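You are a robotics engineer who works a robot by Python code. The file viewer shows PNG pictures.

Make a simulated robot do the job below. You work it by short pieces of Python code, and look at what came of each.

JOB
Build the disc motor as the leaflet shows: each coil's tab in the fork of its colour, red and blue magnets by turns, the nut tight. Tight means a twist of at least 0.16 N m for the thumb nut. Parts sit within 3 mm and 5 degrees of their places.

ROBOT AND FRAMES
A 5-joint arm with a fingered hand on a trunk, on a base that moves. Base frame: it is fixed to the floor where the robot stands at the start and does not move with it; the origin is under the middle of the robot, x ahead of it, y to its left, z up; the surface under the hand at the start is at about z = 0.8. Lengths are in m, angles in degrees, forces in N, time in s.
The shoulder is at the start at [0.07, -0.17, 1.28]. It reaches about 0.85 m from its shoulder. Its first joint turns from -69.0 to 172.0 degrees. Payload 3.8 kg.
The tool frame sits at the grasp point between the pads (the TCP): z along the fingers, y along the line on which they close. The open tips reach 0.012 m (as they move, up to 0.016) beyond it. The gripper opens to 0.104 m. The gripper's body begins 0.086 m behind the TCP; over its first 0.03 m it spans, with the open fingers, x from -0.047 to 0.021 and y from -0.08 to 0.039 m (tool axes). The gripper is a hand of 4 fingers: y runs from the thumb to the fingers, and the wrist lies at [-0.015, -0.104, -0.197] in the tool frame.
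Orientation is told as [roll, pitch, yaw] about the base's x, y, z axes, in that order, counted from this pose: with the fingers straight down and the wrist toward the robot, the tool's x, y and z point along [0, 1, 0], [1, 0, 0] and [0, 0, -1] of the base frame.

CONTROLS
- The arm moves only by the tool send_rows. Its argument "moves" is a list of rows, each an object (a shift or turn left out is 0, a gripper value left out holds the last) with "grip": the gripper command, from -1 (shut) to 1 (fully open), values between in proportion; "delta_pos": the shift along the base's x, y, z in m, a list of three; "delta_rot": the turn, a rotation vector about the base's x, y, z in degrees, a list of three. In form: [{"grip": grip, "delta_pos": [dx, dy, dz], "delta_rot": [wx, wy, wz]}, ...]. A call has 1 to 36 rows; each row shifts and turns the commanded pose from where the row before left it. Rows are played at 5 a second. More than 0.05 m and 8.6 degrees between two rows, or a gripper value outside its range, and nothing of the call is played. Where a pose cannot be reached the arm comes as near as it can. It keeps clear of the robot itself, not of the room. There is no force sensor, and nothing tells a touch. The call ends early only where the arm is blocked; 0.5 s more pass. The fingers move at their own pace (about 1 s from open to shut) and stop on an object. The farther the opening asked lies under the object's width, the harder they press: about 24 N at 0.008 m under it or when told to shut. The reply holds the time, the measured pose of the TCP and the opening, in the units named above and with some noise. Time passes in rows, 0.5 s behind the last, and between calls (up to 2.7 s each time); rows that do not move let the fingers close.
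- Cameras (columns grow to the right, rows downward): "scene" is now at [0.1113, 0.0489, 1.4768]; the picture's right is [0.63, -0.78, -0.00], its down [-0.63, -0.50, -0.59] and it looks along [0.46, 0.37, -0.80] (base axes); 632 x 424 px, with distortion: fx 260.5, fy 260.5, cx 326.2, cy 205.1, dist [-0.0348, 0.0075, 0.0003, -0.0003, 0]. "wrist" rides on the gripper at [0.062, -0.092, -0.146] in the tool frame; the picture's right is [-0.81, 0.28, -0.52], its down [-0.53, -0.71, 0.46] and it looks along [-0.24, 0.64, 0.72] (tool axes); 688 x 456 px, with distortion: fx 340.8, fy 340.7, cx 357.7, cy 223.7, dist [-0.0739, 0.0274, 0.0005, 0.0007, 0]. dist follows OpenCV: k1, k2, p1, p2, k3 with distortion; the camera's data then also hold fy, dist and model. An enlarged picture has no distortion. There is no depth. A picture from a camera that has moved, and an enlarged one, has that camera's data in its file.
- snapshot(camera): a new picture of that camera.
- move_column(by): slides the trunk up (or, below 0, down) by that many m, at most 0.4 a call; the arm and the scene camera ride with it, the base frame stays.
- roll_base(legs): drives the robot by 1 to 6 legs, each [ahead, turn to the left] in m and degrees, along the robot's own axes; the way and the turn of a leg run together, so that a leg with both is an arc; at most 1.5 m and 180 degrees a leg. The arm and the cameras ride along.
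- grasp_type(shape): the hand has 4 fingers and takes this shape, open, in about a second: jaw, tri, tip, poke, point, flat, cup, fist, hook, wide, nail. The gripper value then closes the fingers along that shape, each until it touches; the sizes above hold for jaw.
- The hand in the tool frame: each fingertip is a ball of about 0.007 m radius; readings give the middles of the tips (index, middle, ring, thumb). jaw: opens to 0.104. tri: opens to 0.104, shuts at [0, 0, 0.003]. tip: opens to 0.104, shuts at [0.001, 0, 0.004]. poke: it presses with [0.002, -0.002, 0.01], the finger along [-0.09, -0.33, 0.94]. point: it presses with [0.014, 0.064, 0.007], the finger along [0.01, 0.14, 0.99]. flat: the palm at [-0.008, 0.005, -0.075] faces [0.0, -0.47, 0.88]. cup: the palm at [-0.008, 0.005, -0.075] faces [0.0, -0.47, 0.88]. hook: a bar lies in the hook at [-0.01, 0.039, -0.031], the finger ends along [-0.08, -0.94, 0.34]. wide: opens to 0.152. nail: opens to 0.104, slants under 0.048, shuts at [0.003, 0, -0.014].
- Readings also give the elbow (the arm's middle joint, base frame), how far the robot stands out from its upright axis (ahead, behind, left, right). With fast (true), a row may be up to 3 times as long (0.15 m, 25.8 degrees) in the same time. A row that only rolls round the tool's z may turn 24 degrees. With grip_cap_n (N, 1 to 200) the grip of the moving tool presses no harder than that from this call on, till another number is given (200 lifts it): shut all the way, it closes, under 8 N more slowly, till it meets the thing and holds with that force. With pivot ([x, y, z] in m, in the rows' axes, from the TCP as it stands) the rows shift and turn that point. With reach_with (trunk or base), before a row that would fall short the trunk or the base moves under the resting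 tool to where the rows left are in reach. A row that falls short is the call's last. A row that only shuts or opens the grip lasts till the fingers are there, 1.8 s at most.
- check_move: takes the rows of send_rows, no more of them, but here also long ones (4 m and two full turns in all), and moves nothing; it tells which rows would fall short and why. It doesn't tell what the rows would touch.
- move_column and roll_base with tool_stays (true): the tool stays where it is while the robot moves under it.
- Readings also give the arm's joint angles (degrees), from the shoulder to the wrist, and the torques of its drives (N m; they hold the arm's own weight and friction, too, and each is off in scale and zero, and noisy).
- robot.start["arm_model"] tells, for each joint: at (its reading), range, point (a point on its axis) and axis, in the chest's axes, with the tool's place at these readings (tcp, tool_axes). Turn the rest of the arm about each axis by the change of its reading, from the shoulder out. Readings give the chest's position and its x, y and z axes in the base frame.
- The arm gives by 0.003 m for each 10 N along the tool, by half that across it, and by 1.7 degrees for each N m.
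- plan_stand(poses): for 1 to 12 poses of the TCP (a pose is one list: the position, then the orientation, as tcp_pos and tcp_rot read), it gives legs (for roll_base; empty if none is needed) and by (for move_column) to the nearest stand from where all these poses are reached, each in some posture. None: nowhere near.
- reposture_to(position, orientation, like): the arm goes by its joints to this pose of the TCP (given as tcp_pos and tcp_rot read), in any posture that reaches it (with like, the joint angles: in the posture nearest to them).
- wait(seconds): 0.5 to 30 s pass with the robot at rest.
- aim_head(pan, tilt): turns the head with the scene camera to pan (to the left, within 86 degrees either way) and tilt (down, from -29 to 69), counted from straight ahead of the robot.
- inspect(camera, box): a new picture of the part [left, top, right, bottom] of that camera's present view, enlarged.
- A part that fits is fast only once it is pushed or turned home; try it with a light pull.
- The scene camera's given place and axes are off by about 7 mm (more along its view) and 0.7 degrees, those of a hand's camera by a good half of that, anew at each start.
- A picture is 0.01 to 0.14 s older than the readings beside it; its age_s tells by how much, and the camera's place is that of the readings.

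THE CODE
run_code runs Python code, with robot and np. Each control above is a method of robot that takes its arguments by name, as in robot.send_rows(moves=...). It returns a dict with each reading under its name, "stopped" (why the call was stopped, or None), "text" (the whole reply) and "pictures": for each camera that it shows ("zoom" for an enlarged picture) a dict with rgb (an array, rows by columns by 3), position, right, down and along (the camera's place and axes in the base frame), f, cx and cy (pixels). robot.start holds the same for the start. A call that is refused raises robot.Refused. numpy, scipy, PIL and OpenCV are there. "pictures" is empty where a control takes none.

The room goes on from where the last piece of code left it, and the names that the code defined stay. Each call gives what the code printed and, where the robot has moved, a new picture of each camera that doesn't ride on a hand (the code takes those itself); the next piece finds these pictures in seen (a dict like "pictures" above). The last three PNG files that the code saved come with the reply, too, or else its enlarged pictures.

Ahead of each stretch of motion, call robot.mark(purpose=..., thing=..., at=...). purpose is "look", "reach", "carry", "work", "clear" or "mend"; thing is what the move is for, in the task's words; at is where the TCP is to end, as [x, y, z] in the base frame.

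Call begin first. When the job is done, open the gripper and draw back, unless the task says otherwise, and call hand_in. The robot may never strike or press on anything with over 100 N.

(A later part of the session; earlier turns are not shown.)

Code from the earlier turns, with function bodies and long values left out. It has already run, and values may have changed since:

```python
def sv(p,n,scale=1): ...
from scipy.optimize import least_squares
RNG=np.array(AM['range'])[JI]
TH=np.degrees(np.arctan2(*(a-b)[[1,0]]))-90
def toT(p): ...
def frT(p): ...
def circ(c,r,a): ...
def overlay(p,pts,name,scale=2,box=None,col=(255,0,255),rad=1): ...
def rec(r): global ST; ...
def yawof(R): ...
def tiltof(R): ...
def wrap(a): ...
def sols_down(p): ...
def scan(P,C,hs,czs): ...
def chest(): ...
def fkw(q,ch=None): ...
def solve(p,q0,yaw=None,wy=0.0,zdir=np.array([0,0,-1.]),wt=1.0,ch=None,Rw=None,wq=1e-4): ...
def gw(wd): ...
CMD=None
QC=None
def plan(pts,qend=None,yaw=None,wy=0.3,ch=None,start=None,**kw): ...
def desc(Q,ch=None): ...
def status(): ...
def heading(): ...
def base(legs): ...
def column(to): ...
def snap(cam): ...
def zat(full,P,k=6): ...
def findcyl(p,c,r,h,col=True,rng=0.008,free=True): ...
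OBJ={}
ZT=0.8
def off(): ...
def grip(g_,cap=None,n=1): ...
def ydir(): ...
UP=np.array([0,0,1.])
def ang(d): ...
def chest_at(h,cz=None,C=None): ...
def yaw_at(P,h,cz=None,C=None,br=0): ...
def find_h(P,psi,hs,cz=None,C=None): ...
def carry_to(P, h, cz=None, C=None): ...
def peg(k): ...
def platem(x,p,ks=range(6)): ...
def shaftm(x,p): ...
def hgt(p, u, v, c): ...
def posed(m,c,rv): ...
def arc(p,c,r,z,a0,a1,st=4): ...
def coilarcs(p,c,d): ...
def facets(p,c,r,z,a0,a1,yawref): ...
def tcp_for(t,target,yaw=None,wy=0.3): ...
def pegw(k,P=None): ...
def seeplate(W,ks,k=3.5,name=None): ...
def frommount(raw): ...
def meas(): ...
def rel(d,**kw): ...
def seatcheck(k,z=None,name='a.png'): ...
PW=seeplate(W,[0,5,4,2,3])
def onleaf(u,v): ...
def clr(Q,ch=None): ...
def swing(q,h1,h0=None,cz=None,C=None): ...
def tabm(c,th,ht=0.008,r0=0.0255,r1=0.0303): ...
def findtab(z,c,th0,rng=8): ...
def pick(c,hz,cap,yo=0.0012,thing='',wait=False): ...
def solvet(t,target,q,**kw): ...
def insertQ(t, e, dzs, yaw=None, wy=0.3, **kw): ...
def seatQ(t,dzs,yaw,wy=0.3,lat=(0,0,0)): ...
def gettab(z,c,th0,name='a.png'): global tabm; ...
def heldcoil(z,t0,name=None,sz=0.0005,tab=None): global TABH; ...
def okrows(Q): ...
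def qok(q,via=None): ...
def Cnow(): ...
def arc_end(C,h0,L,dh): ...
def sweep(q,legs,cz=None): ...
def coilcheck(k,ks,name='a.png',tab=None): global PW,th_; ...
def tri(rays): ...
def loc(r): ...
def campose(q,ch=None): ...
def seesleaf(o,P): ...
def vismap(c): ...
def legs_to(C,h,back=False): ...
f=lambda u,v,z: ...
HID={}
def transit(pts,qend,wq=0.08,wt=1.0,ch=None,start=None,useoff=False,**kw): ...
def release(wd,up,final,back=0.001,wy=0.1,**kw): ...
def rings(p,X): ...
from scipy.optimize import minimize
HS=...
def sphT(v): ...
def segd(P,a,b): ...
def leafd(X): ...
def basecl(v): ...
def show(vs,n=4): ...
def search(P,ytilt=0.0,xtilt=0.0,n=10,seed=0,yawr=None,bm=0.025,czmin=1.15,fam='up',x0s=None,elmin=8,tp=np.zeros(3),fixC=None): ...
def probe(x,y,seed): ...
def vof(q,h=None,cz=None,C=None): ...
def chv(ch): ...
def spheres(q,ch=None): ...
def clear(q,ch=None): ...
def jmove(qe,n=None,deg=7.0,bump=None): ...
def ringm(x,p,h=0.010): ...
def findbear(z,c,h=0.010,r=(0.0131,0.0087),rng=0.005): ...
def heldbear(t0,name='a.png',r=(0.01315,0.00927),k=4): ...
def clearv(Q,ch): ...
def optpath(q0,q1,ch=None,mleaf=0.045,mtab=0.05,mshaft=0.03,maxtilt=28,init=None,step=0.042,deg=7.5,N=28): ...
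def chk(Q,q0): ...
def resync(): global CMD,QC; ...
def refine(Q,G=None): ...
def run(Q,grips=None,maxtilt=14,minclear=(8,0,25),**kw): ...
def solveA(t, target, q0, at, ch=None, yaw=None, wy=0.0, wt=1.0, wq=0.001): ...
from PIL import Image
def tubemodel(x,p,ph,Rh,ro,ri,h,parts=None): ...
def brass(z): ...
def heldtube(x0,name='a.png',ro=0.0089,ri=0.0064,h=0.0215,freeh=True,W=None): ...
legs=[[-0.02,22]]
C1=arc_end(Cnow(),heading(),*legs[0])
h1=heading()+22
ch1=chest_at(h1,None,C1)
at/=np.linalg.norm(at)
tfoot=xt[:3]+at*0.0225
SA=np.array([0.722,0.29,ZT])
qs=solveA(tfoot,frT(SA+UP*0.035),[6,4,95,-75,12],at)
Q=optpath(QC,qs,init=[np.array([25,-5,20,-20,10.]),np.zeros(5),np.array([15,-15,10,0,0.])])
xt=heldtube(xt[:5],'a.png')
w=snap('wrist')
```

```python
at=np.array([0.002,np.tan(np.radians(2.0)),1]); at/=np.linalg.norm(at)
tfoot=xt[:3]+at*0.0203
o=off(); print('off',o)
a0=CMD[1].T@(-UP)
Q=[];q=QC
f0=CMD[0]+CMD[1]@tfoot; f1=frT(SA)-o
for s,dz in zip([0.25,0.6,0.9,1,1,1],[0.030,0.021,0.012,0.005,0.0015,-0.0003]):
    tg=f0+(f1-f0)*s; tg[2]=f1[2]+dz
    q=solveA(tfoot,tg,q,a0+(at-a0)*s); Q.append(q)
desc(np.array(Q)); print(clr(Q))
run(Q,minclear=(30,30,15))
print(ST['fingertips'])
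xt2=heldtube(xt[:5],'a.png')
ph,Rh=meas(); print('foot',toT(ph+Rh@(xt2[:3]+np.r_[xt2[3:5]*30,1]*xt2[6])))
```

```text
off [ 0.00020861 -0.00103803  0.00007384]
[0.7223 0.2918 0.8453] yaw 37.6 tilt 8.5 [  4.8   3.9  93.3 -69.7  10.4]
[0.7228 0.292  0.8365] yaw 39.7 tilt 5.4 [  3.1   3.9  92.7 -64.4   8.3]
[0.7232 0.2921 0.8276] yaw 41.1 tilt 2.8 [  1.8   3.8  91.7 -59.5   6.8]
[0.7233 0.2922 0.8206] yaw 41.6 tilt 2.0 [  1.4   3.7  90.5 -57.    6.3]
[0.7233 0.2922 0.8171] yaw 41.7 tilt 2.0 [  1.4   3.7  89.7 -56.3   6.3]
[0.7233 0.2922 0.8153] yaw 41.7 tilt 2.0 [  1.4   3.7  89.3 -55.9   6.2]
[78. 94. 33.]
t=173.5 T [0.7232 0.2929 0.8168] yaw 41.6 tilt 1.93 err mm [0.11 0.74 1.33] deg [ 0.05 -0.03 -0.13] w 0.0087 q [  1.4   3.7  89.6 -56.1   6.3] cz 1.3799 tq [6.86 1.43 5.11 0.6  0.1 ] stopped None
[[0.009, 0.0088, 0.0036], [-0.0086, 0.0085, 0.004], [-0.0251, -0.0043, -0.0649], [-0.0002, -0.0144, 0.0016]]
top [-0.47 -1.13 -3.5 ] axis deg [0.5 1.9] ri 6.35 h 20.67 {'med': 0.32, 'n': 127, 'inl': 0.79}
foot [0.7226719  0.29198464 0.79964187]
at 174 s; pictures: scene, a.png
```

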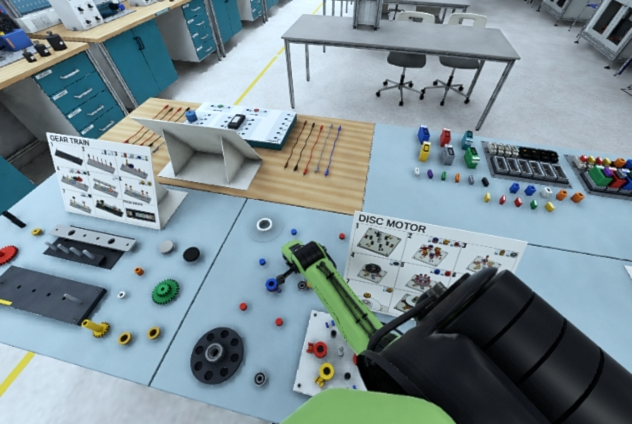

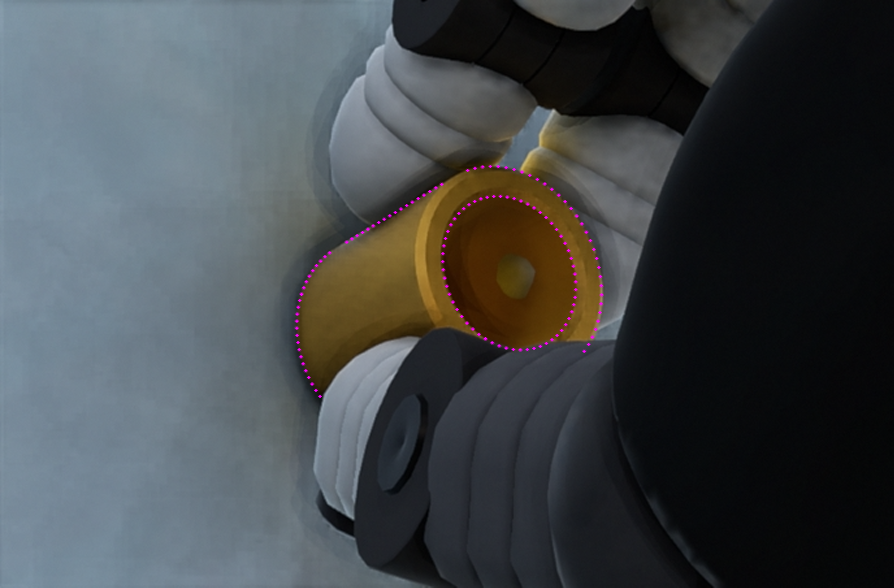

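```python
print(HID)
Pb=np.array([0.9015,-0.0775,ZT+0.0195])
C=Cnow()
x0=[np.r_[C,h_,1.18,-62,105,56,68,48] for h_ in (43,47)]
vs=search(Pb,x0s=x0,fixC=C,bm=0.015); show(vs)
vs2=search(Pb,ytilt=3,x0s=x0,fixC=C,bm=0.015); show(vs2)
for cz in (1.16,1.17,1.18,1.19,1.20):
    ch=chest_at(heading(),cz); q=solve(frT(Pb),[-62,105,56,68,48],ch=ch); p,R=fkw(q,ch)
    print(cz,q.round(1),'err',(np.linalg.norm(p-frT(Pb))*1e3).round(2),'tilt %.2f yaw %.1f'%(tiltof(R),yawof(R)-TH),clr([q],ch))
```

```text
{'blue2': array([0.85172268, 0.30465201, 0.80005576]), 'spacer': array([0.88619397, 0.18917529, 0.80005576]), 'bear2': array([0.81558647, 0.4142465 , 0.80005576])}
clr  24 C(0.251,0.062) h 48 cz 1.178 [-63. 104.  55.  69.  47.] yaw 113 ytilt -0 xtilt -0 wrist [ 0.96 -0.17  1.02] elbow [ 0.73 -0.15  1.19]
clr  29 C(0.251,0.062) h 48 cz 1.198 [-63. 104.  60.  59.  52.] yaw 106 ytilt -3 xtilt -0 wrist [ 0.94 -0.16  1.02] elbow [ 0.73 -0.16  1.21]
1.16 [-63.5 107.9  53.9  72.9  44.8] err 0.0 tilt 0.00 yaw 118.3 [ 21. 237.  36.]
1.17 [-61.7 105.6  56.4  68.   49.3] err 0.0 tilt 0.00 yaw 111.6 [ 21. 246.  36.]
1.18 [-60.3 103.5  58.6  63.3  53.1] err 0.0 tilt 0.00 yaw 105.6 [ 19. 255.  36.]
1.19 [-59.2 101.6  60.7  58.7  56.5] err 0.0 tilt 0.00 yaw 100.0 [ 18. 264.  36.]
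1.2 [-58.2  99.8  62.8  54.   59.8] err 0.0 tilt 0.00 yaw 94.5 [ 15. 273.  36.]
at 174 s; pictures: none, as the robot has not moved
```

```python
czb=1.168
qb=solve(frT(Pb),[-62,105,56,68,48],ch=chest_at(heading(),czb)); print(qb.round(1))
for cz in np.linspace(1.38,czb,8): print(round(cz,3),clr([qb],chest_at(heading(),cz)),end='; ')
robot.mark(purpose="clear",thing="brass spacer",at=[float(x) for x in CMD[0]+UP*0.04])
grip(gw(0.032))
Q1=plan([CMD[0]+UP*0.035],acc=0.008,end=0.02,step=0.03)
Q2=optpath(Q1[-1],qb,init=[np.array([25,-5,20,-20,10.]),np.zeros(5)])
print(len(Q1),len(Q2)); 
for q in Q2[::2]:
    p,R=fkw(q); print(q.round(0),toT(p).round(3),round(yawof(R)-TH),round(tiltof(R)),clr([q]))
w=snap('wrist'); z=zat(w,frT(SA+UP*0.01),4); sv(z,'a.png')
```

```text
[-62.1 106.   55.9  68.9  48.5]
1.38 [ 73. 412. 248.]; 1.35 [ 74. 403. 217.]; 1.319 [ 81. 384. 187.]; 1.289 [ 71. 356. 157.]; 1.259 [ 68. 327. 126.]; 1.229 [ 71. 299.  96.]; 1.198 [ 46. 271.  66.]; 1.168 [ 21. 244.  36.]; t=174.8 T [0.7236 0.2924 0.8145] yaw 41.6 tilt 2.01 err mm [ 0.43  0.25 -0.93] deg [ 0.1   0.12 -0.12] w 0.0319 q [  1.3   3.7  89.4 -56.    6.3] cz 1.3799 tq [8.04 1.33 6.17 0.68 0.08] stopped None
tips [[0.0092, 0.0228, 0.0041], [-0.0079, 0.0236, 0.0038], [0.0002, -0.0245, 0.0028]]
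path rows 28 leaf 45 shaft 89 table 39 tilt 28 cost 2.52
2 28
[  1.   5.  97. -61.   7.] [0.73  0.292 0.855] 41 1 [ 83. 106.  71.]
[  4.   8.  98. -62.  11.] [0.773 0.29  0.886] 38 4 [ 74. 122. 100.]
[  8.  15.  99. -63.  18.] [0.836 0.28  0.938] 32 10 [ 58. 139. 147.]
[ 11.  23. 100. -63.  27.] [0.895 0.251 0.985] 25 15 [ 46. 177. 190.]
[  9.  33. 100. -60.  40.] [0.947 0.196 1.014] 17 20 [ 46. 233. 215.]
[  2.  45.  97. -52.  53.] [0.986 0.125 1.021] 13 25 [ 48. 305. 217.]
[-11.  60.  92. -34.  65.] [1.011 0.048 1.017] 20 28 [ 46. 372. 211.]
[-22.  71.  86. -15.  69.] [1.014 0.008 1.015] 36 27 [ 45. 383. 210.]
[-30.  79.  81.   1.  68.] [ 1.005 -0.011  1.013] 51 25 [ 46. 399. 213.]
[-37.  85.  76.  16.  65.] [ 0.991 -0.025  1.012] 65 21 [ 52. 420. 217.]
[-43.  91.  71.  30.  61.] [ 0.971 -0.038  1.013] 78 17 [ 64. 442. 222.]
[-50.  97.  66.  44.  57.] [ 0.948 -0.053  1.017] 91 12 [ 82. 442. 230.]
[-57. 102.  60.  58.  52.] [ 0.922 -0.068  1.023] 103 6 [ 95. 427. 239.]
[-61. 105.  56.  68.  49.] [ 0.905 -0.076  1.03 ] 112 1 [ 76. 414. 246.]
at 175 s; pictures: scene, a.png
```

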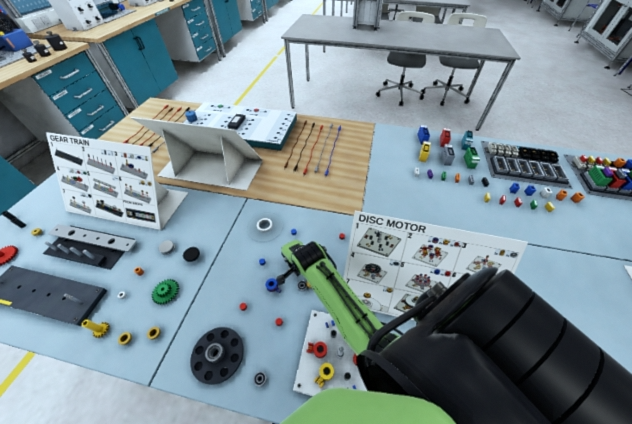

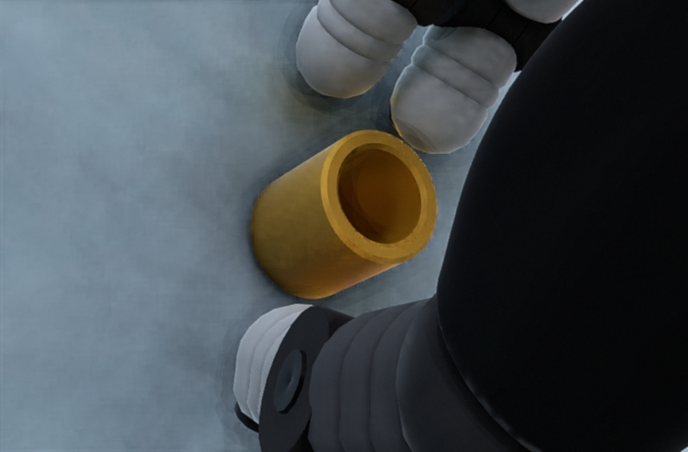

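```python
cS,rS,hS,info=findcyl(z,frT(np.array([0.7227,0.292,ZT])),0.0089,0.0207); print(toT(cS),rS,hS,{k:v for k,v in info.items() if k!='pts'})
SP=cS.copy()
robot.mark(purpose="reach",thing="blue coil",at=[float(x) for x in frT(Pb)])
Q=np.vstack([Q1,Q2[1:]]); g=[gw(0.032)]*3+[gw(0.032+0.028*min(1,i/8)) for i in range(len(Q)-3)]
run(Q,g,maxtilt=33,minclear=(30,30,20))
column(czb+0.055)
print(status())
w=snap('wrist'); Image.fromarray(w['rgb']).save('w.png')
z=zat(w,HID['blue2']+UP*0.01,4); 
cb,r_,h_,info=findcyl(z,HID['blue2'],0.018,0.0215); print(toT(cb),r_,h_,{k:v for k,v in info.items() if k!='pts'})
overlay(z,info['pts'],'a.png',1)
```

```text
[0.72203374 0.29148694 0.80005576] 0.00890155612697611 0.01992072101847027 {'med': 0.21, 'n': 68, 'inl': 0.99}
t=181.2 T [ 0.9033 -0.0783  1.0315] yaw 112.8 tilt 0.24 err mm [ 0.46 -2.05 -1.79] deg [-0.09 -0.23 -0.05] w 0.0586 q [-62.1 105.9  56.   68.8  48.2] cz 1.3818 tq [ 7.17  8.5  -2.78  0.5   0.15] stopped None
cz [0.2042, 0.1619, 1.2232] None t 183.3
t=183.3 T [ 0.903  -0.0799  0.8735] yaw 112.8 tilt 0.04 err mm [-0.98 -2.32 -1.74] deg [-0.12  0.01 -0.16] w 0.0586 q [-62.  106.   55.7  69.2  48.4] cz 1.2232 tq [ 7.75  8.71 -2.71  0.53  0.02] stopped None
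None
[ 0.90158178 -0.0774145   0.80005576] 0.01787629458615178 0.020796473539771418 {'med': 0.11, 'n': 61, 'inl': 0.98}
at 183 s; pictures: scene, w.png, a.png
```

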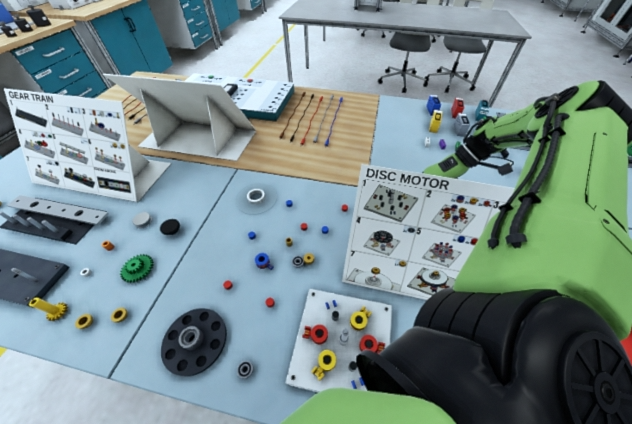

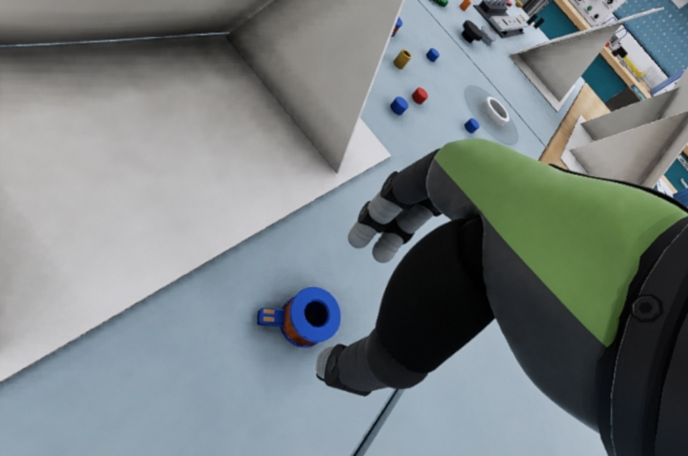

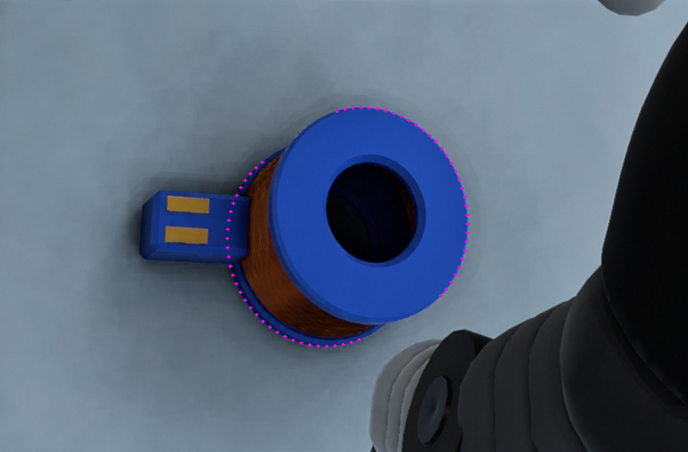

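```python
tb=gettab(z,cb,-133); print('tab',tb)
ph,Rh=meas(); print('coil in tool',(Rh.T@(cb-ph)*1e3).round(1), toT(ph))
column(ST['chest position'][2]-(ph[2]-(ZT+0.0195)))
print(status())
w=snap('wrist'); ph,Rh=meas()
z=zat(w,cb+UP*0.01,4); 
cb2,r_,h_,info=findcyl(z,cb,0.018,0.021); print(toT(cb2),r_,h_,{k:v for k,v in info.items() if k!='pts'})
print('coil in tool',(Rh.T@(cb2-ph)*1e3).round(1), toT(ph))
overlay(z,info['pts'],'a.png',1)
```

```text
tab -133.20000000000044 -133.12793321263425 {'med': 0.17, 'n': 32, 'inl': 1.0}
tab -133.12793321263425
coil in tool [ 0.3  2.9 73.5] [ 0.90300433 -0.07989312  0.87352426]
cz [0.2033, 0.1607, 1.1677] None t 184.6
t=184.6 T [ 0.9023 -0.0796  0.8198] yaw 112.9 tilt 0.10 err mm [-0.06 -0.44  0.79] deg [0.02 0.01 0.04] w 0.0586 q [-62.1 105.9  55.8  69.   48.3] cz 1.1677 tq [ 6.51  8.7  -2.53  0.46  0.05] stopped None
None
[ 0.90133101 -0.07519197  0.80005576] 0.01723243720096742 0.023590431853651707 {'med': 0.18, 'n': 31, 'inl': 0.94}
coil in tool [-0.8  4.4 19.7] [ 0.90232692 -0.07958449  0.81979728]
at 185 s; pictures: scene, a.png
```

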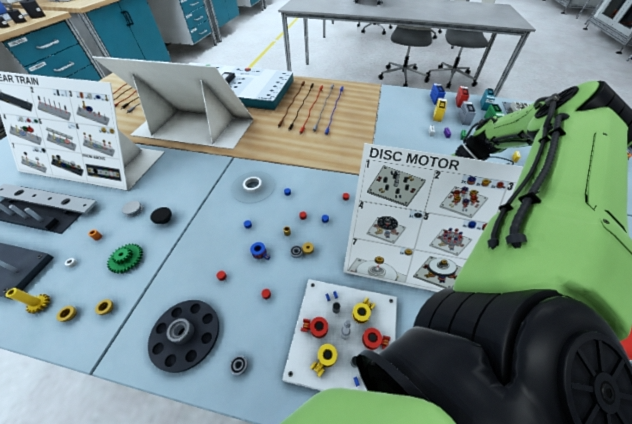

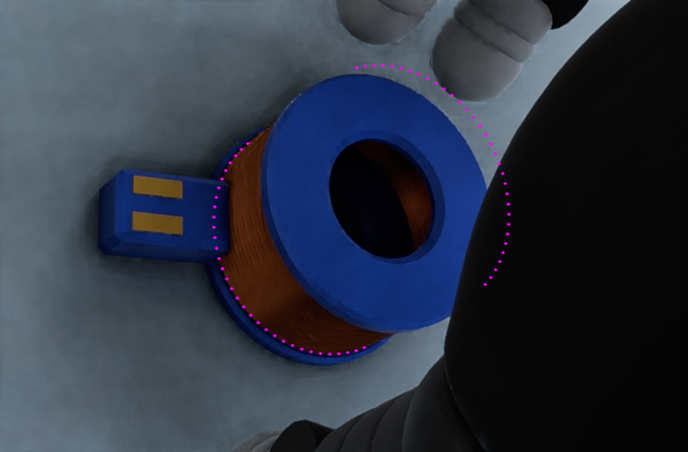

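```python
p=CMD[0]+ydir()*0.0037
q=solve(p,QC); print(q.round(1),clr([q]))
run([q],[gw(0.046)],minclear=(12,30,20))
grip(-1,cap=15)
w=snap('wrist'); ph,Rh=meas(); zh=zat(w,ph-UP*0.012+Rh[:,0]*0.008,3.5)
th_=heldcoil(zh,np.array([0.0005,-0.0012,ph[2]-ZT]),'a.png',0.0007,tab=-133)
```

```text
[-62.3 106.4  56.2  69.1  47.9] [ 22. 243.  35.]
t=185.3 T [ 0.9017 -0.0764  0.8189] yaw 113.9 tilt 0.13 err mm [ 0.46 -0.57  0.19] deg [0.06 0.1  0.05] w 0.0463 q [-62.2 106.4  56.1  69.3  47.8] cz 1.1676 tq [ 7.66  8.55 -2.98  0.61  0.09] stopped None
t=186.6 T [ 0.902  -0.0764  0.8184] yaw 113.9 tilt 0.05 err mm [ 0.79 -0.56 -0.24] deg [0.03 0.02 0.01] w 0.0297 q [-62.2 106.4  56.2  69.1  47.8] cz 1.1676 tq [ 7.12  8.35 -2.68  0.54  0.06] stopped None
tips [[0.009, 0.0199, 0.0049], [-0.0091, 0.0188, 0.003], [-0.0002, -0.0229, 0.0011]]
tab -134.8 tool [ 0.24 -2.1  18.68] tilt(table axes) [-0.55 -1.45] {'med': 0.13, 'n': 138, 'inl': 0.96}
at 187 s; pictures: scene, a.png
```

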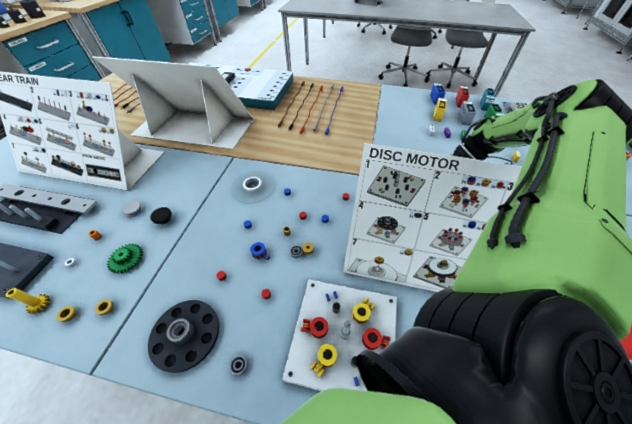

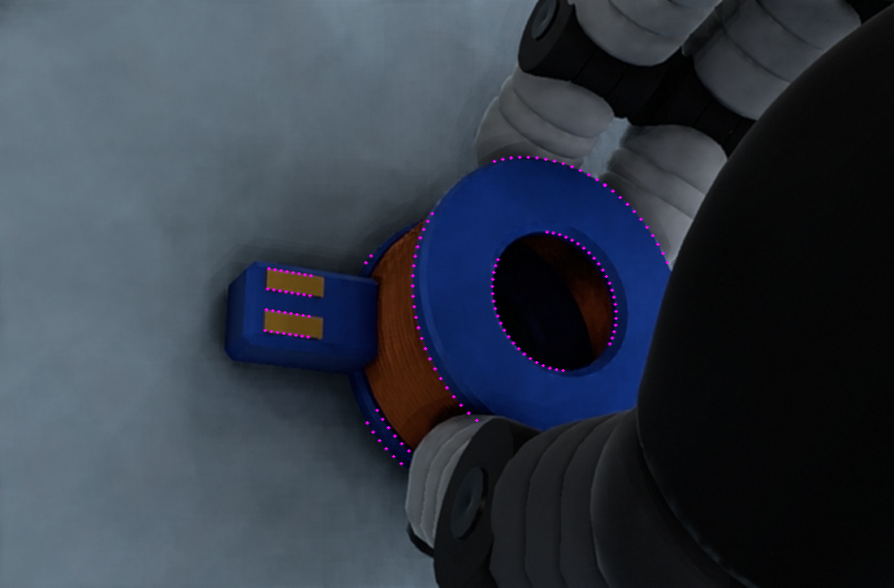

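```python
def best_at(P,psi,C,h,cz,seeds=([20,40,90,-40,100],[0,60,100,-20,100],[-20,70,100,0,120]),wy=0.3):
    ch=chest_at(h,cz,C); best=None
    for s in seeds:
        q=solve(P,s,yaw=psi+TH,wy=wy,ch=ch); p,R=fkw(q,ch)
        if np.linalg.norm(p-P)>5e-4: continue
        sc=np.hypot(tiltof(R),0.5*wrap(yawof(R)-TH-psi))
        if best is None or sc<best[0]: best=(sc,q,tiltof(R),wrap(yawof(R)-TH-psi))
    return best
P0=pegw(0)+UP*0.0187
ch=chest_at(35,1.42,(0.02,0.40)); print([s.round(0) for s in sols_down(ch[1].T@(P0-ch[0]))])
import time; t0=time.time()
for C in [(0.02,0.40),(0.03,0.3),(0.0,0.2),(0.05,0.2),(-0.03,0.1)]:
    print(C); scan(toT(P0),C,range(20,80,6),[1.34,1.37,1.40,1.43,1.46,1.48])
print(time.time()-t0)
```

```text
[]
(0.02, 0.4)
         20    26    32    38    44    50    56    62    68    74
1.34    -39   -62     .     .     .     .     .     .     .     .
1.37    -33   -45     .     .     .     .     .     .     .     .
1.40    -28   -34     .     .     .     .     .     .     .     .
1.43    -24   -26   -30     .    14     .     .     .    54     .
1.46    -21   -21   -21   -16     4    22    34    41    42     .
1.48    -19   -19   -18   -13     0    16    27    34    30     .
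(0.03, 0.3)
         20    26    32    38    44    50    56    62    68    74
1.34    -14   -18   -25     .     .     .     .     .     .     .
1.37    -11   -14   -17   -22   -12     .     .     .     .     .
1.40     -9   -10   -11    -9    11   -30     .     .     .     .
1.43     -7    -7    -7    -4     8   -45   -36     .     .     .
1.46     -5    -5    -4    -1     7    22   -45   -39     .     .
1.48     -4    -4    -3     1     7    19    32    44    53    59
(0.0, 0.2)
         20    26    32    38    44    50    56    62    68    74
1.34      3    -1    -5   -10   -19     .     .     .     .     .
1.37      4     1    -2    -5    -9   -22     1     .     .     .
1.40      5     3     1    -1    -2    -1    26   -15     .     .
1.43      6     4     3     2     3     6    19   -28   -22     .
1.46      6     5     5     5     6     9    18    34   -31   -26
1.48      7     6     6     6     7    11    18    30    44    55
(0.05, 0.2)
         20    26    32    38    44    50    56    62    68    74
1.34      5     3     1    -0     0   -57   -16     .     .     .
1.37      6     5     4     4     7    29   -37     .     .     .
1.40      7     7     6     7    11    23   -54   -35     .     .
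1.43      8     8     8    10    13    22   -65   -46     .     .
1.46      9     9    10    11    15    22    33   -56     .     .
1.48      9     9    10    12    16    22    31    43     .     .
(-0.03, 0.1)
         20    26    32    38    44    50    56    62    68    74
1.34     17    14    10     6     1    -7   -28     .     .     .
1.37     17    14    11     8     4    -1   -10     .     .     .
1.40     17    15    13    10     7     4     0   -14     .     .
1.43     18    16    14    12    10     8     7     7    20    -4
1.46     18    16    15    13    12    11    11    14    22    41
1.48     18    16    15    14    13    13    13    16    23    37
1.1414892673492432
at 187 s; pictures: none, as the robot has not moved
```

```python
def standfit(PT,psi,C,x0,t=np.zeros(3),fixh=None,fixcz=None,wy=0.5):
    # x: h,cz*100,q1..q5 ; position exact, tilt and yaw least
    lo=np.r_[-40,115,RNG[:,0]+[3,15,4,3,5]];hi=np.r_[120,147.5,RNG[:,1]-[3,3,3,3,5]]
    if fixh is not None: lo[0],hi[0]=fixh-1e-3,fixh+1e-3
    if fixcz is not None: lo[1],hi[1]=fixcz*100-1e-3,fixcz*100+1e-3
    def F(X):
        V=np.c_[np.tile(C,(len(X),1)),X[:,0],X[:,1]/100,X[:,2:]]; p,R,_=sphT(V)
        return np.c_[(p+R@t-PT)*1e4,(R[:,:,2]-[0,0,-1])*57.3,wy*wrap(np.degrees(np.arctan2(R[:,1,1],R[:,0,1]))-psi)]
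    def jac(x):
        f=F(np.vstack([x,x+np.eye(7)*1e-4])); return (f[1:]-f[0]).T/1e-4
    r=least_squares(lambda x:F(x[None])[0],np.clip(x0,lo+1e-4,hi-1e-4),jac=jac,bounds=(lo,hi),max_nfev=150)
    f=r.fun; return r.x,np.linalg.norm(f[:3])/10,np.linalg.norm(f[3:6]),f[6]/wy
rs=np.random.RandomState(0)
for C in [(0.02,0.40),(0.03,0.3),(0.0,0.2),(0.05,0.2),(-0.03,0.1)]:
    out=[]
    for k in range(14):
        x0=np.r_[rs.uniform(20,70),rs.uniform(135,147),rs.uniform(-60,150),rs.uniform(10,80),rs.uniform(20,120),rs.uniform(-90,90),rs.uniform(-160,160)]
        x,e,tl,dy=standfit(toT(P0),-81,C,x0)
        if e<0.5 and tl<4 and abs(dy)<6 and all(np.abs(x-o[0]).max()>8 for o in out): out.append((x,tl,dy))
    for x,tl,dy in out: print(C,x.round(1),'tilt %.2f dy %.1f'%(tl,dy),clr([x[2:]],chest_at(x[0],x[1]/100,C)))
```

```text
(0.02, 0.4) [ 37.6 147.4  -5.4  32.7  61.  -73.2 116.6] tilt 0.00 dy -0.0 [67.  2. 47.]
(0.02, 0.4) [ 31.3 140.3  -5.4  34.3  79.4 -88.1 111.3] tilt 0.00 dy 0.0 [67.  2. 47.]
(0.02, 0.4) [  23.1  126.6    2.3   36.4  101.7 -112.   100. ] tilt 0.00 dy 0.0 [67.  2. 47.]
(0.03, 0.3) [ 40.4 140.1  -8.6  31.6  86.4 -97.3 120.7] tilt 0.00 dy 0.0 [67.  2. 47.]
(0.03, 0.3) [  36.4  133.6   -6.2   33.    98.2 -109.1  115.9] tilt 0.00 dy 0.0 [67.  2. 47.]
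(0.03, 0.3) [ 46.1 147.5  -8.4  29.7  68.5 -82.4 125.6] tilt 0.00 dy 0.0 [67.  2. 47.]
(0.0, 0.2) [ 52.3 145.1  -1.4  28.4  68.1 -91.3 127.7] tilt 0.00 dy 0.0 [67.  2. 47.]
(0.0, 0.2) [  46.2  134.3   -0.5   30.9   91.1 -112.   121.5] tilt 0.00 dy 0.0 [67.  2. 47.]
(0.0, 0.2) [ 50.  141.5  -1.9  29.2  77.1 -98.7 125.8] tilt 0.00 dy -0.0 [67.  2. 47.]
(0.05, 0.2) [  50.8  141.4   -9.8   27.7   87.5 -102.5  130.5] tilt 0.00 dy 0.0 [67.  2. 47.]
(0.05, 0.2) [ 54.8 147.5  -9.   26.1  72.7 -90.3 133.8] tilt 0.00 dy 0.0 [67.  2. 47.]
(0.05, 0.2) [  48.   136.4   -8.8   28.9   97.4 -112.   127.4] tilt 0.00 dy -0.0 [67.  2. 47.]
(-0.03, 0.1) [ 62.1 147.5  10.7  27.4  46.  -84.4 131.2] tilt 0.00 dy 0.0 [67.  2. 47.]
(-0.03, 0.1) [ 59.1 143.    8.2  28.1  60.9 -95.7 129.3] tilt 0.00 dy -0.0 [67.  2. 47.]
(-0.03, 0.1) [  57.1  139.2    7.6   28.8   70.4 -103.7  127.6] tilt 0.00 dy 0.0 [67.  2. 47.]
at 187 s; pictures: none, as the robot has not moved
```

```python
B1=np.array([0.651,0.342,ZT+0.0195]); P3=toT(pegw(3)+UP*0.0195)
for C in [(0.03,0.3),(0.04,0.25),(0.0,0.2),(0.05,0.2)]:
    print(C,'pick'); scan(B1,C,range(14,75,6),[1.30,1.36,1.42,1.47])
    print(C,'p3'); scan(P3,C,range(2,63,6),[1.30,1.36,1.42,1.47])
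print(HS)
```

```text
(0.03, 0.3) pick
         14    20    26    32    38    44    50    56    62    68    74
1.30     21    17    13     8     3    -4   -16   -49     .     .     .
1.36     20    17    14    11     7     2    -4   -17     .     .     .
1.42     20    18    15    13    10     8     4     0    -8     .     .
1.47      .    18    16    14    13    11     9     8     7     6    13
(0.03, 0.3) p3
          2     8    14    20    26    32    38    44    50    56    62
1.30    -14   -17   -20   -23   -26   -27     .     .     .     .     .
1.36    -12   -13   -13   -11    -3   -87   -57     .     .     .     .
1.42    -10   -10    -9    -6    -1    12   -82     .     .     .     .
1.47     -9    -8    -7    -4     1     8    19     .     .     .     .
(0.04, 0.25) pick
         14    20    26    32    38    44    50    56    62    68    74
1.30     29    25    21    17    12     6    -1   -15     .     .     .
1.36     27    25    22    18    15    11     6    -1   -16     .     .
1.42     26    24    22    20    17    15    12     9     5    -5     .
1.47      .     .    22    21    19    17    16    14    13    12    14
(0.04, 0.25) p3
          2     8    14    20    26    32    38    44    50    56    62
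1.30     -5    -7    -8    -9    -6     .   -61     .     .     .     .
1.36     -4    -4    -4    -3     2     .     .   -65     .     .     .
1.42     -3    -3    -2     1     5    12     .     .     .     .     .
1.47     -2    -2    -0     2     6    12    20     .     .     .     .
(0.0, 0.2) pick
         14    20    26    32    38    44    50    56    62    68    74
1.30     33    29    26    21    17    11     5    -5   -24     .     .
1.36     31    28    26    22    19    15    10     3    -7   -39     .
1.42      .     .    26    23    20    18    14    10     5    -5   -72
1.47      .     .     .     .     .    20    17    15    12     8     1
(0.0, 0.2) p3
          2     8    14    20    26    32    38    44    50    56    62
1.30      5     2    -1    -3    -6    -7    -3   -24     .     .     .
1.36      4     3     1     1     1     3    11   -79   -51     .     .
1.42      4     3     3     3     4     7    13    25     .     .     .
1.47      4     4     4     5     6     9    14    22    32     .     .
(0.05, 0.2) pick
         14    20    26    32    38    44    50    56    62    68    74
1.30     36    33    29    25    21    16    10     1   -14     .     .
1.36     34    32    29    26    22    19    15    10     2   -19     .
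1.42     32    31    28    26    24    22    19    16    13     8    -7
1.47      .     .    28    27    25    23    22    20    19    18    17
(0.05, 0.2) p3
          2     8    14    20    26    32    38    44    50    56    62
1.30      5     3     2     1     3    11     .     .   -46     .     .
1.36      5     4     4     5     7    14     .     .     .     .     .
1.42      4     4     5     7    10    15    23     .     .     .     .
1.47      4     5     6     8    11    15    22    30     .     .     .
[[ 0.009  0.03   0.003  0.009]
 [-0.009  0.03   0.003  0.009]
 [ 0.    -0.03   0.003  0.009]
 [ 0.     0.045 -0.045  0.02 ]
 [-0.022  0.045 -0.045  0.02 ]
 [-0.012  0.    -0.09   0.04 ]
 [-0.012 -0.04  -0.115  0.038]
 [ 0.    -0.04  -0.03   0.014]
 [-0.005 -0.045 -0.07   0.025]
 [-0.015 -0.104 -0.197  0.046]
 [-0.015 -0.07  -0.155  0.04 ]
 [ 0.062 -0.092 -0.146  0.02 ]]
at 187 s; pictures: none, as the robot has not moved
```

```python
def fits(PT,psi,C,cz=None,h=None,t=np.zeros(3),n=8,mt=2.5,show=True):
    rs=np.random.RandomState(1); out=[]
    for k in range(n):
        x0=np.r_[rs.uniform(20,70),142,rs.uniform(-30,30),rs.uniform(5,40),rs.uniform(60,120),rs.uniform(-90,-50),rs.uniform(20,130)]
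        x,e,tl,dy=standfit(PT,psi,C,x0,t,fixcz=cz,fixh=h)
        if e<0.5 and tl<mt and abs(dy)<5 and all(np.abs(x-o[0]).max()>8 for o in out): out.append((x,tl,dy))
    out.sort(key=lambda o:o[1])
    if show:
        for x,tl,dy in out[:2]: print('   ',psi,x.round(1),'tilt %.2f dy %.1f'%(tl,dy),clr([x[2:]],chest_at(x[0],x[1]/100,C)))
    return out
for C in [(0.03,0.3),(0.04,0.25),(0.0,0.2),(0.05,0.2)]:
  for cz in (1.42,):
    print(C,cz); fits(toT(P0),-81,C,cz); fits(B1,11,C,cz); fits(P3,-30,C,cz)
```

```text
(0.03, 0.3) 1.42
    -81 [ 41.7 142.   -8.9  31.1  82.3 -93.7 122. ] tilt 0.00 dy 0.0 [67.  2. 47.]
    11 [ 36.5 142.    9.9  16.4  67.  -43.6  27.5] tilt 0.00 dy 0.0 [165. 181.  36.]
(0.04, 0.25) 1.42
    -81 [ 46.4 142.   -9.8  29.4  84.8 -97.8 126.6] tilt 0.00 dy -0.0 [67.  2. 47.]
    11 [ 52.3 142.   -0.8  26.6  73.9 -46.3  48.1] tilt 0.00 dy 0.0 [165. 168.  36.]
(0.0, 0.2) 1.42
    -81 [ 50.3 142.   -1.9  29.1  75.9 -97.6 126.1] tilt 0.00 dy -0.0 [67.  2. 47.]
    11 [ 55.  142.    9.7  25.9  60.6 -43.6  45.7] tilt 0.00 dy -0.0 [165. 174.  36.]
    -30 [ 78.6 142.  -63.   41.7 100.  -62.3 145.8] tilt 2.21 dy -4.3 [136.  19.  49.]
(0.05, 0.2) 1.42
    -81 [  51.2  142.    -9.8   27.5   86.2 -101.4  130.8] tilt 0.00 dy 0.0 [67.  2. 47.]
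    11 [ 65.  142.   -8.9  33.5  76.7 -48.5  65.1] tilt 0.00 dy 0.0 [165. 164.  36.]
at 187 s; pictures: none, as the robot has not moved
```

```python
for C in [(0.03,0.36),(0.03,0.3),(0.0,0.3),(0.04,0.25),(0.0,0.2)]:
    print(C)
    for psi in (-26,-32,-68): fits(P3,psi,C,None,n=6,mt=2)
    for cz in (1.30,1.36): 
        print('  cz',cz); fits(P3,-28,C,cz,n=5,mt=2)
```

```text
(0.03, 0.36)
    -26 [  6.1 133.2 -15.   26.6 112.1 -67.8  45.9] tilt 0.00 dy 0.0 [135.  20.  48.]
    -26 [ 16.  135.3 -26.5  38.  110.8 -61.7  66.2] tilt 0.00 dy 0.0 [135.  20.  48.]
    -32 [ 10.5 130.9 -18.9  33.6 117.7 -75.   60.5] tilt 0.00 dy 0.0 [137.  22.  48.]
    -32 [ 14.5 132.5 -24.   37.9 116.  -71.3  68.8] tilt 0.00 dy -0.0 [137.  22.  48.]
    -68 [ 34.8 141.7 -31.5  38.   97.2 -79.5 119.2] tilt 0.00 dy -0.0 [148.  23.  48.]
    -68 [ 27.8 136.5 -27.1  39.  107.4 -89.4 111.3] tilt 0.00 dy -0.0 [148.  23.  48.]
  cz 1.3
    -28 [  3.8 130.  -11.8  25.1 117.  -75.4  43.7] tilt 0.00 dy 0.0 [135.  21.  48.]
  cz 1.36
    -28 [ 18.1 136.  -28.5  39.6 109.8 -61.2  71.3] tilt 0.68 dy 0.5 [135.  21.  48.]
(0.03, 0.3)
    -26 [ 16.4 127.3 -22.   35.3 128.1 -82.8  62.9] tilt 0.00 dy 0.0 [135.  20.  48.]
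    -26 [ 20.1 128.7 -27.4  39.9 126.7 -79.1  71.4] tilt 0.00 dy 0.0 [135.  20.  48.]
    -32 [ 20.6 127.1 -25.9  40.6 129.4 -86.7  76.4] tilt 0.00 dy 0.0 [137.  22.  48.]
    -68 [ 49.2 146.2 -35.2  33.4  89.7 -76.  131.6] tilt 0.00 dy -0.0 [148.  23.  48.]
    -68 [ 43.9 142.6 -34.1  35.4  98.5 -83.3 127.2] tilt 0.00 dy 0.0 [148.  23.  48.]
  cz 1.3
    -28 [ 27.6 130.  -38.6  50.3 125.9 -76.1  92. ] tilt 0.00 dy -0.0 [135.  21.  48.]
  cz 1.36
(0.0, 0.3)
    -26 [ 19.1 130.3 -20.4  35.4 119.6 -77.   64.4] tilt 0.00 dy -0.0 [135.  20.  48.]
    -32 [ 23.3 130.1 -24.2  40.1 120.7 -80.9  77.4] tilt 0.00 dy -0.0 [137.  22.  48.]
    -68 [ 35.4 137.2 -24.3  36.7 105.1 -93.4 115.2] tilt 0.00 dy 0.0 [148.  23.  48.]
    -68 [ 46.8 146.7 -28.6  33.6  84.4 -75.1 126.1] tilt 0.00 dy 0.0 [148.  23.  48.]
  cz 1.3
    -28 [ 20.4 130.  -21.5  37.  120.3 -78.7  68.6] tilt 0.00 dy 0.0 [135.  21.  48.]
  cz 1.36
    -28 [ 36.5 136.  -42.1  50.2 111.7 -65.1 101.2] tilt 1.44 dy -0.4 [134.  20.  49.]
(0.04, 0.25)
    -26 [ 25.9 123.9 -28.8  42.3 138.6 -93.3  78.3] tilt 0.00 dy -0.0 [135.  20.  48.]
    -32 [ 30.3 125.  -33.6  46.2 137.6 -95.2  91.9] tilt 0.00 dy -0.0 [137.  22.  48.]
    -68 [ 52.2 143.5 -36.4  32.3  99.2 -85.9 134.4] tilt 0.00 dy 0.0 [148.  23.  48.]
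    -68 [ 57.5 147.5 -36.6  30.   89.2 -77.9 138.2] tilt 0.00 dy 0.0 [148.  23.  48.]
  cz 1.3
    -28 [ 45.  130.  -59.2  63.1 130.4 -79.8 127.7] tilt 1.35 dy -1.5 [134.  20.  49.]
  cz 1.36
(0.0, 0.2)
    -26 [ 42.1 129.4 -38.1  48.7 128.2 -86.1 100.6] tilt 0.00 dy 0.0 [135.  20.  48.]
    -26 [ 38.5 127.7 -32.5  45.5 130.3 -89.9  92.5] tilt 0.00 dy -0.0 [135.  20.  48.]
    -32 [ 44.1 130.3 -37.9  47.2 126.3 -89.1 105.9] tilt 0.00 dy 0.0 [137.  22.  48.]
    -68 [ 50.8 141.  -26.2  32.  100.2 -95.  127.9] tilt 0.00 dy 0.0 [148.  23.  48.]
    -68 [  46.   135.6  -23.6   33.5  110.7 -105.1  122.8] tilt 0.00 dy 0.0 [148.  23.  48.]
  cz 1.3
    -28 [ 43.6 130.  -39.3  48.9 127.1 -86.4 104.3] tilt 0.00 dy 0.0 [135.  21.  48.]
  cz 1.36
    -28 [ 63.6 136.  -61.6  54.4 115.8 -72.2 137.9] tilt 1.07 dy -1.7 [135.  20.  48.]
at 187 s; pictures: none, as the robot has not moved
```

```python
robot.mark(purpose="carry",thing="blue coil",at=[float(x) for x in P0])
column(1.47)
print(status()); print(ST['fingertips'],ST['trunk travel left (down, up)'])
w=snap('wrist'); ph,Rh=meas(); zh=zat(w,ph-UP*0.012+Rh[:,0]*0.008,3.5)
th_=heldcoil(zh,th_,'a.png',0.0007,tab=-135); print('tab-yaw',wrap(TABH-(yawof(Rh)-TH)))
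def route(legs,C=None,h=None,n=14):
    C=Cnow() if C is None else np.array(C); h=heading() if h is None else h; o=[]
    for L,dh in legs:
        for s in np.linspace(0,1,n)[1:]: o.append([*arc_end(C,h,L*s,dh*s),h+dh*s])
        C=arc_end(C,h,L,dh); h+=dh
    return np.array(o)
def planlegs(Ct,ht,x0,bm=0.015):
    x0=np.array(x0,float); n=len(x0)
    L=lambda x:np.c_[x[:n]/100,x[n:]]
    cons=[dict(type='eq',fun=lambda x:(route(L(x))[-1]-[*Ct,ht])*[100,100,1]),dict(type='ineq',fun=lambda x:(basecl(route(L(x))).min(1)-bm)*100)]
    r=minimize(lambda x:np.sqrt(x[:n]**2+(0.4*x[n:])**2+1).sum(),np.r_[x0[:,0]*100,x0[:,1]],method='SLSQP',constraints=cons,options=dict(maxiter=200))
    lg=L(r.x); print(r.success,lg.round(3).tolist(),'cost %.1f'%r.fun,'end',route(lg)[-1].round(3),'min clear',basecl(route(lg)).min().round(3)); return lg
lg=planlegs((0.0,0.2),47,[[-0.05,-76],[-0.2,0],[-0.05,76]])
lg2=planlegs((0.0,0.2),47,[[-0.15,-110],[-0.15,110]])
print(sweep(QC,lg))
```

```text
cz [0.2039, 0.1616, 1.4707] None t 190.6
t=190.6 T [ 0.9012 -0.0765  1.122 ] yaw 113.9 tilt 0.11 err mm [-0.21 -0.6   0.46] deg [ 0.04 -0.03  0.02] w 0.0254 q [-62.3 106.3  56.1  69.2  47.8] cz 1.4707 tq [ 7.82  9.32 -3.07  0.69  0.08] stopped None
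None
[[0.0093, 0.0192, 0.0039], [-0.0084, 0.018, 0.0042], [-0.0246, -0.0042, -0.0664], [0.0016, -0.021, 0.0033]] [-0.922, 0.018]
tab -136.8 tool [ 0.44 -1.72 18.97] tilt(table axes) [-0.92 -1.38] {'med': 0.19, 'n': 137, 'inl': 0.91}
tab-yaw 109.33203761119967
True [[0.02, -70.964], [-0.32, 0.268], [0.023, 70.777]] cost 88.9 end [ 0.   0.2 47. ] min clear 0.015
True [[-0.196, -151.047], [-0.195, 151.128]] cost 127.1 end [ 0.   0.2 47. ] min clear 0.018
[ 47. 238. 338.]
at 191 s; pictures: scene, a.png
```

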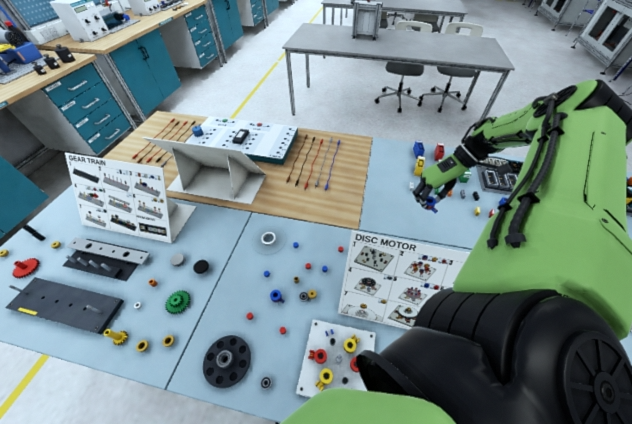

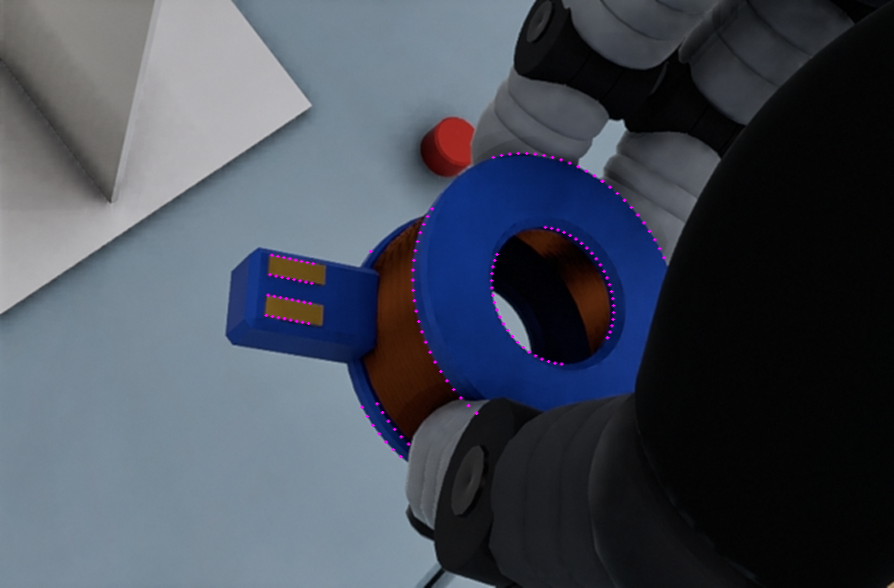

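```python
lg=legs_to((0.0,0.2),47,back=True); print(lg, basecl(route(lg)).min(0).round(3), sweep(QC,lg))
assert basecl(route(lg)).min()>0.014
base(lg)
print(status()); print(ST['fingertips'])
C=Cnow(); h=heading()
fits(toT(P0),-79,C,None,h,n=6); fits(P3,-30,C,None,h,n=6); fits(B1,11,C,None,h,n=6)
```

```text
[[0, np.float64(-75.50296003683285)], [np.float64(-0.2876455895228584), 0], [0, np.float64(75.58455944969296)]] [0.032 0.069 0.064 0.022 0.03  0.026 0.09 ] [ 46. 238. 338.]
base [-0.0003  0.2013  1.4697] h 46.62 [-0.0882, 0.1837, 71.1] None t 199.3
t=199.3 T [0.6479 0.0612 1.1215] yaw 113.7 tilt 0.32 err mm [ 0.11  0.35 -0.37] deg [ 0.02 -0.04  0.05] w 0.0259 q [-62.4 106.6  56.   69.5  48.1] cz 1.4697 tq [ 7.91  8.5  -2.7   0.59  0.09] stopped None
None
[[0.0093, 0.0192, 0.0039], [-0.0084, 0.018, 0.0042], [-0.0246, -0.0042, -0.0664], [0.0001, -0.0217, 0.0033]]
    -79 [  46.6  134.8   -1.6   31.2   91.  -110.2  120.7] tilt 0.00 dy 0.0 [66.  1. 47.]
    -30 [ 46.6 131.4 -42.6  49.8 124.8 -84.7 110.7] tilt 0.00 dy 0.0 [136.  22.  48.]
    11 [ 46.6 133.8  13.8  21.4  76.6 -60.   36.2] tilt 0.00 dy -0.0 [165. 141.  36.]
at 199 s; pictures: scene
```

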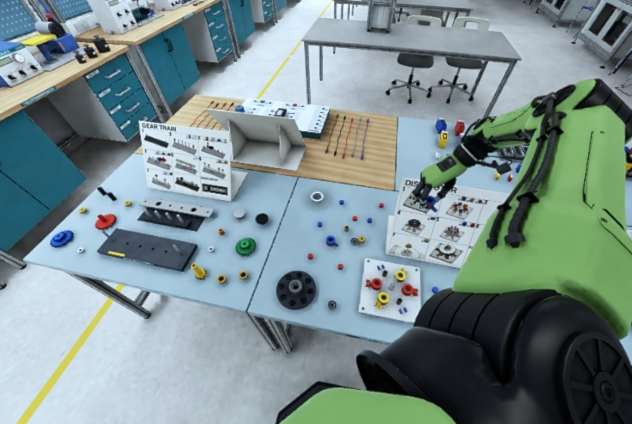

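```python
x,e,tl,dy=standfit(toT(pegw(0)),-79,C,np.r_[h,134.8,-1.6,31.2,91,-110,120.7],t=th_,fixh=h); print(x.round(2),e,tl,dy)
qp=x[2:]; czp=x[1]/100
Q=optpath(QC,qp,init=[np.zeros(5),np.array([25,-5,20,-20,-10.]),np.array([15,-25,10,0,-40.])],maxtilt=30)
for q in Q[::2]:
    p,R=fkw(q); print(q.round(0),toT(p).round(3),round(yawof(R)-TH),round(tiltof(R)),clr([q]))
print(len(Q))
```

```text
[  46.62  135.2    -1.81   31.15   90.52 -109.49  120.78] 3.7751664318895326e-13 1.356846582978342e-14 0.0
code91:11: RuntimeWarning: invalid value encountered in arccos
  _,R,lf,sh,tb=clearv(np.array([q0,q1]),ch); t0_=np.degrees(np.arccos(-R[:,2,2]))
path rows 29 leaf 45 shaft 34 table 129 tilt 11 cost 1.59
[-62. 106.  57.  68.  49.] [0.648 0.06  1.119] 112 0 [131. 235. 335.]
[-59. 102.  61.  59.  53.] [0.651 0.06  1.099] 103 2 [123. 222. 315.]
[-55.  95.  67.  45.  59.] [0.653 0.063 1.071] 88 4 [105. 205. 286.]
[-51.  89.  73.  31.  65.] [0.654 0.068 1.047] 73 6 [ 86. 194. 260.]
[-47.  82.  78.  17.  71.] [0.655 0.072 1.025] 58 8 [ 70. 173. 236.]
[-43.  75.  82.   3.  76.] [0.653 0.075 1.006] 43 9 [ 57. 153. 215.]
[-39.  69.  86. -10.  81.] [0.651 0.077 0.989] 28 10 [ 49. 135. 198.]
[-35.  63.  89. -24.  86.] [0.646 0.08  0.975] 13 11 [ 45. 119. 183.]
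[-31.  56.  92. -37.  91.] [0.639 0.084 0.963] -2 11 [ 46. 105. 173.]
[-26.  51.  94. -51.  96.] [0.63  0.09  0.954] -17 11 [ 48.  93. 165.]
[-20.  45.  94. -65. 101.] [0.619 0.096 0.947] -32 10 [ 55.  83. 160.]
[-15.  41.  94. -78. 107.] [0.603 0.103 0.943] -46 8 [ 68.  75. 158.]
[ -9.  36.  93. -92. 113.] [0.584 0.11  0.942] -61 5 [ 88.  68. 158.]
[  -4.   33.   91. -104.  118.] [0.562 0.121 0.946] -74 2 [113.  57. 162.]
[  -2.   31.   91. -109.  121.] [0.552 0.127 0.949] -79 0 [126.  49. 165.]
29
at 199 s; pictures: none, as the robot has not moved
```

```python
run(Q,maxtilt=15,minclear=(30,25,25))
column(czp+0.05)
print(status())
w=snap('wrist'); Image.fromarray(w['rgb']).save('w.png')
s=snap('scene'); z=zat(s,PW+UP*0.05,5); sv(z,'b.png')
```

```text
t=205.6 T [0.5528 0.1275 0.9483] yaw -79.0 tilt 0.21 err mm [ 1.21  0.93 -0.28] deg [0.14 0.13 0.06] w 0.0243 q [  -1.6   31.1   90.3 -109.4  120.5] cz 1.4694 tq [ 5.35  8.98  4.78 -0.35  0.14] stopped None
cz [-0.0839, 0.1852, 1.4024] None t 206.9
t=206.9 T [0.5524 0.1271 0.8814] yaw -79.0 tilt 0.17 err mm [-0.7  -2.1  -0.59] deg [ 0.04  0.04 -0.01] w 0.025 q [  -1.6   31.1   90.4 -109.5  120.6] cz 1.4024 tq [ 5.98  9.04  4.42 -0.22  0.11] stopped None
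None
at 207 s; pictures: scene, w.png, b.png
```

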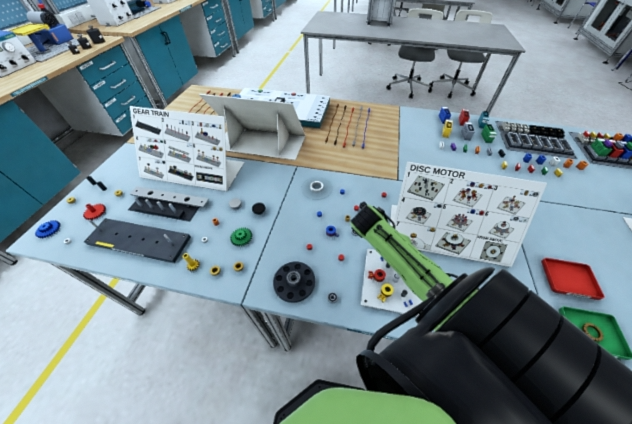

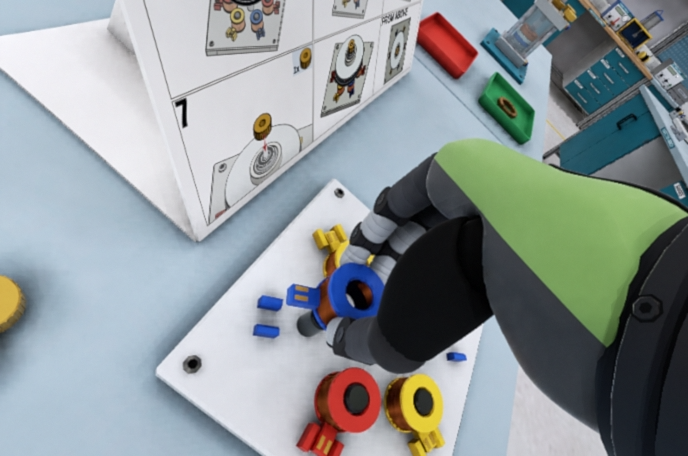

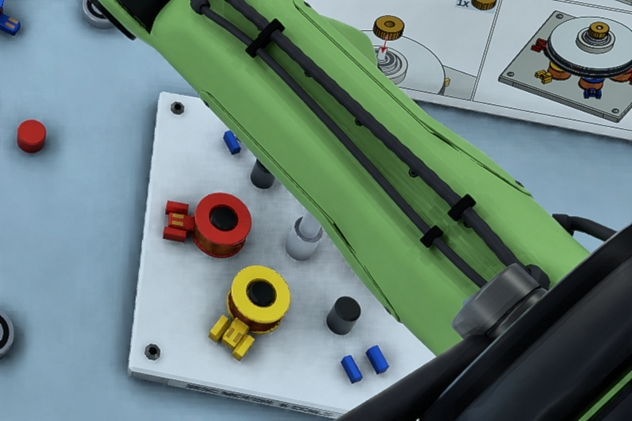

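```python
z1=zat(w,pegw(0)+UP*0.01+frT(np.array([0.012,0.007,0])),5); z2=zat(w,(pegw(4)+pegw(5))/2+UP*0.02,4)
overlay(z1,np.vstack([circ(pegw(0),0.00793,np.arange(0,360,8.)),circ(pegw(0)+UP*0.02245,0.00793,np.arange(0,360,8.))]),'a.png',1.3)
overlay(z2,np.vstack([circ(pegw(k)+UP*0.02245,0.00793,np.arange(0,360,8.)) for k in (4,5)]),'b.png',1.3)
```

```text
at 207 s; pictures: a.png, b.png
```

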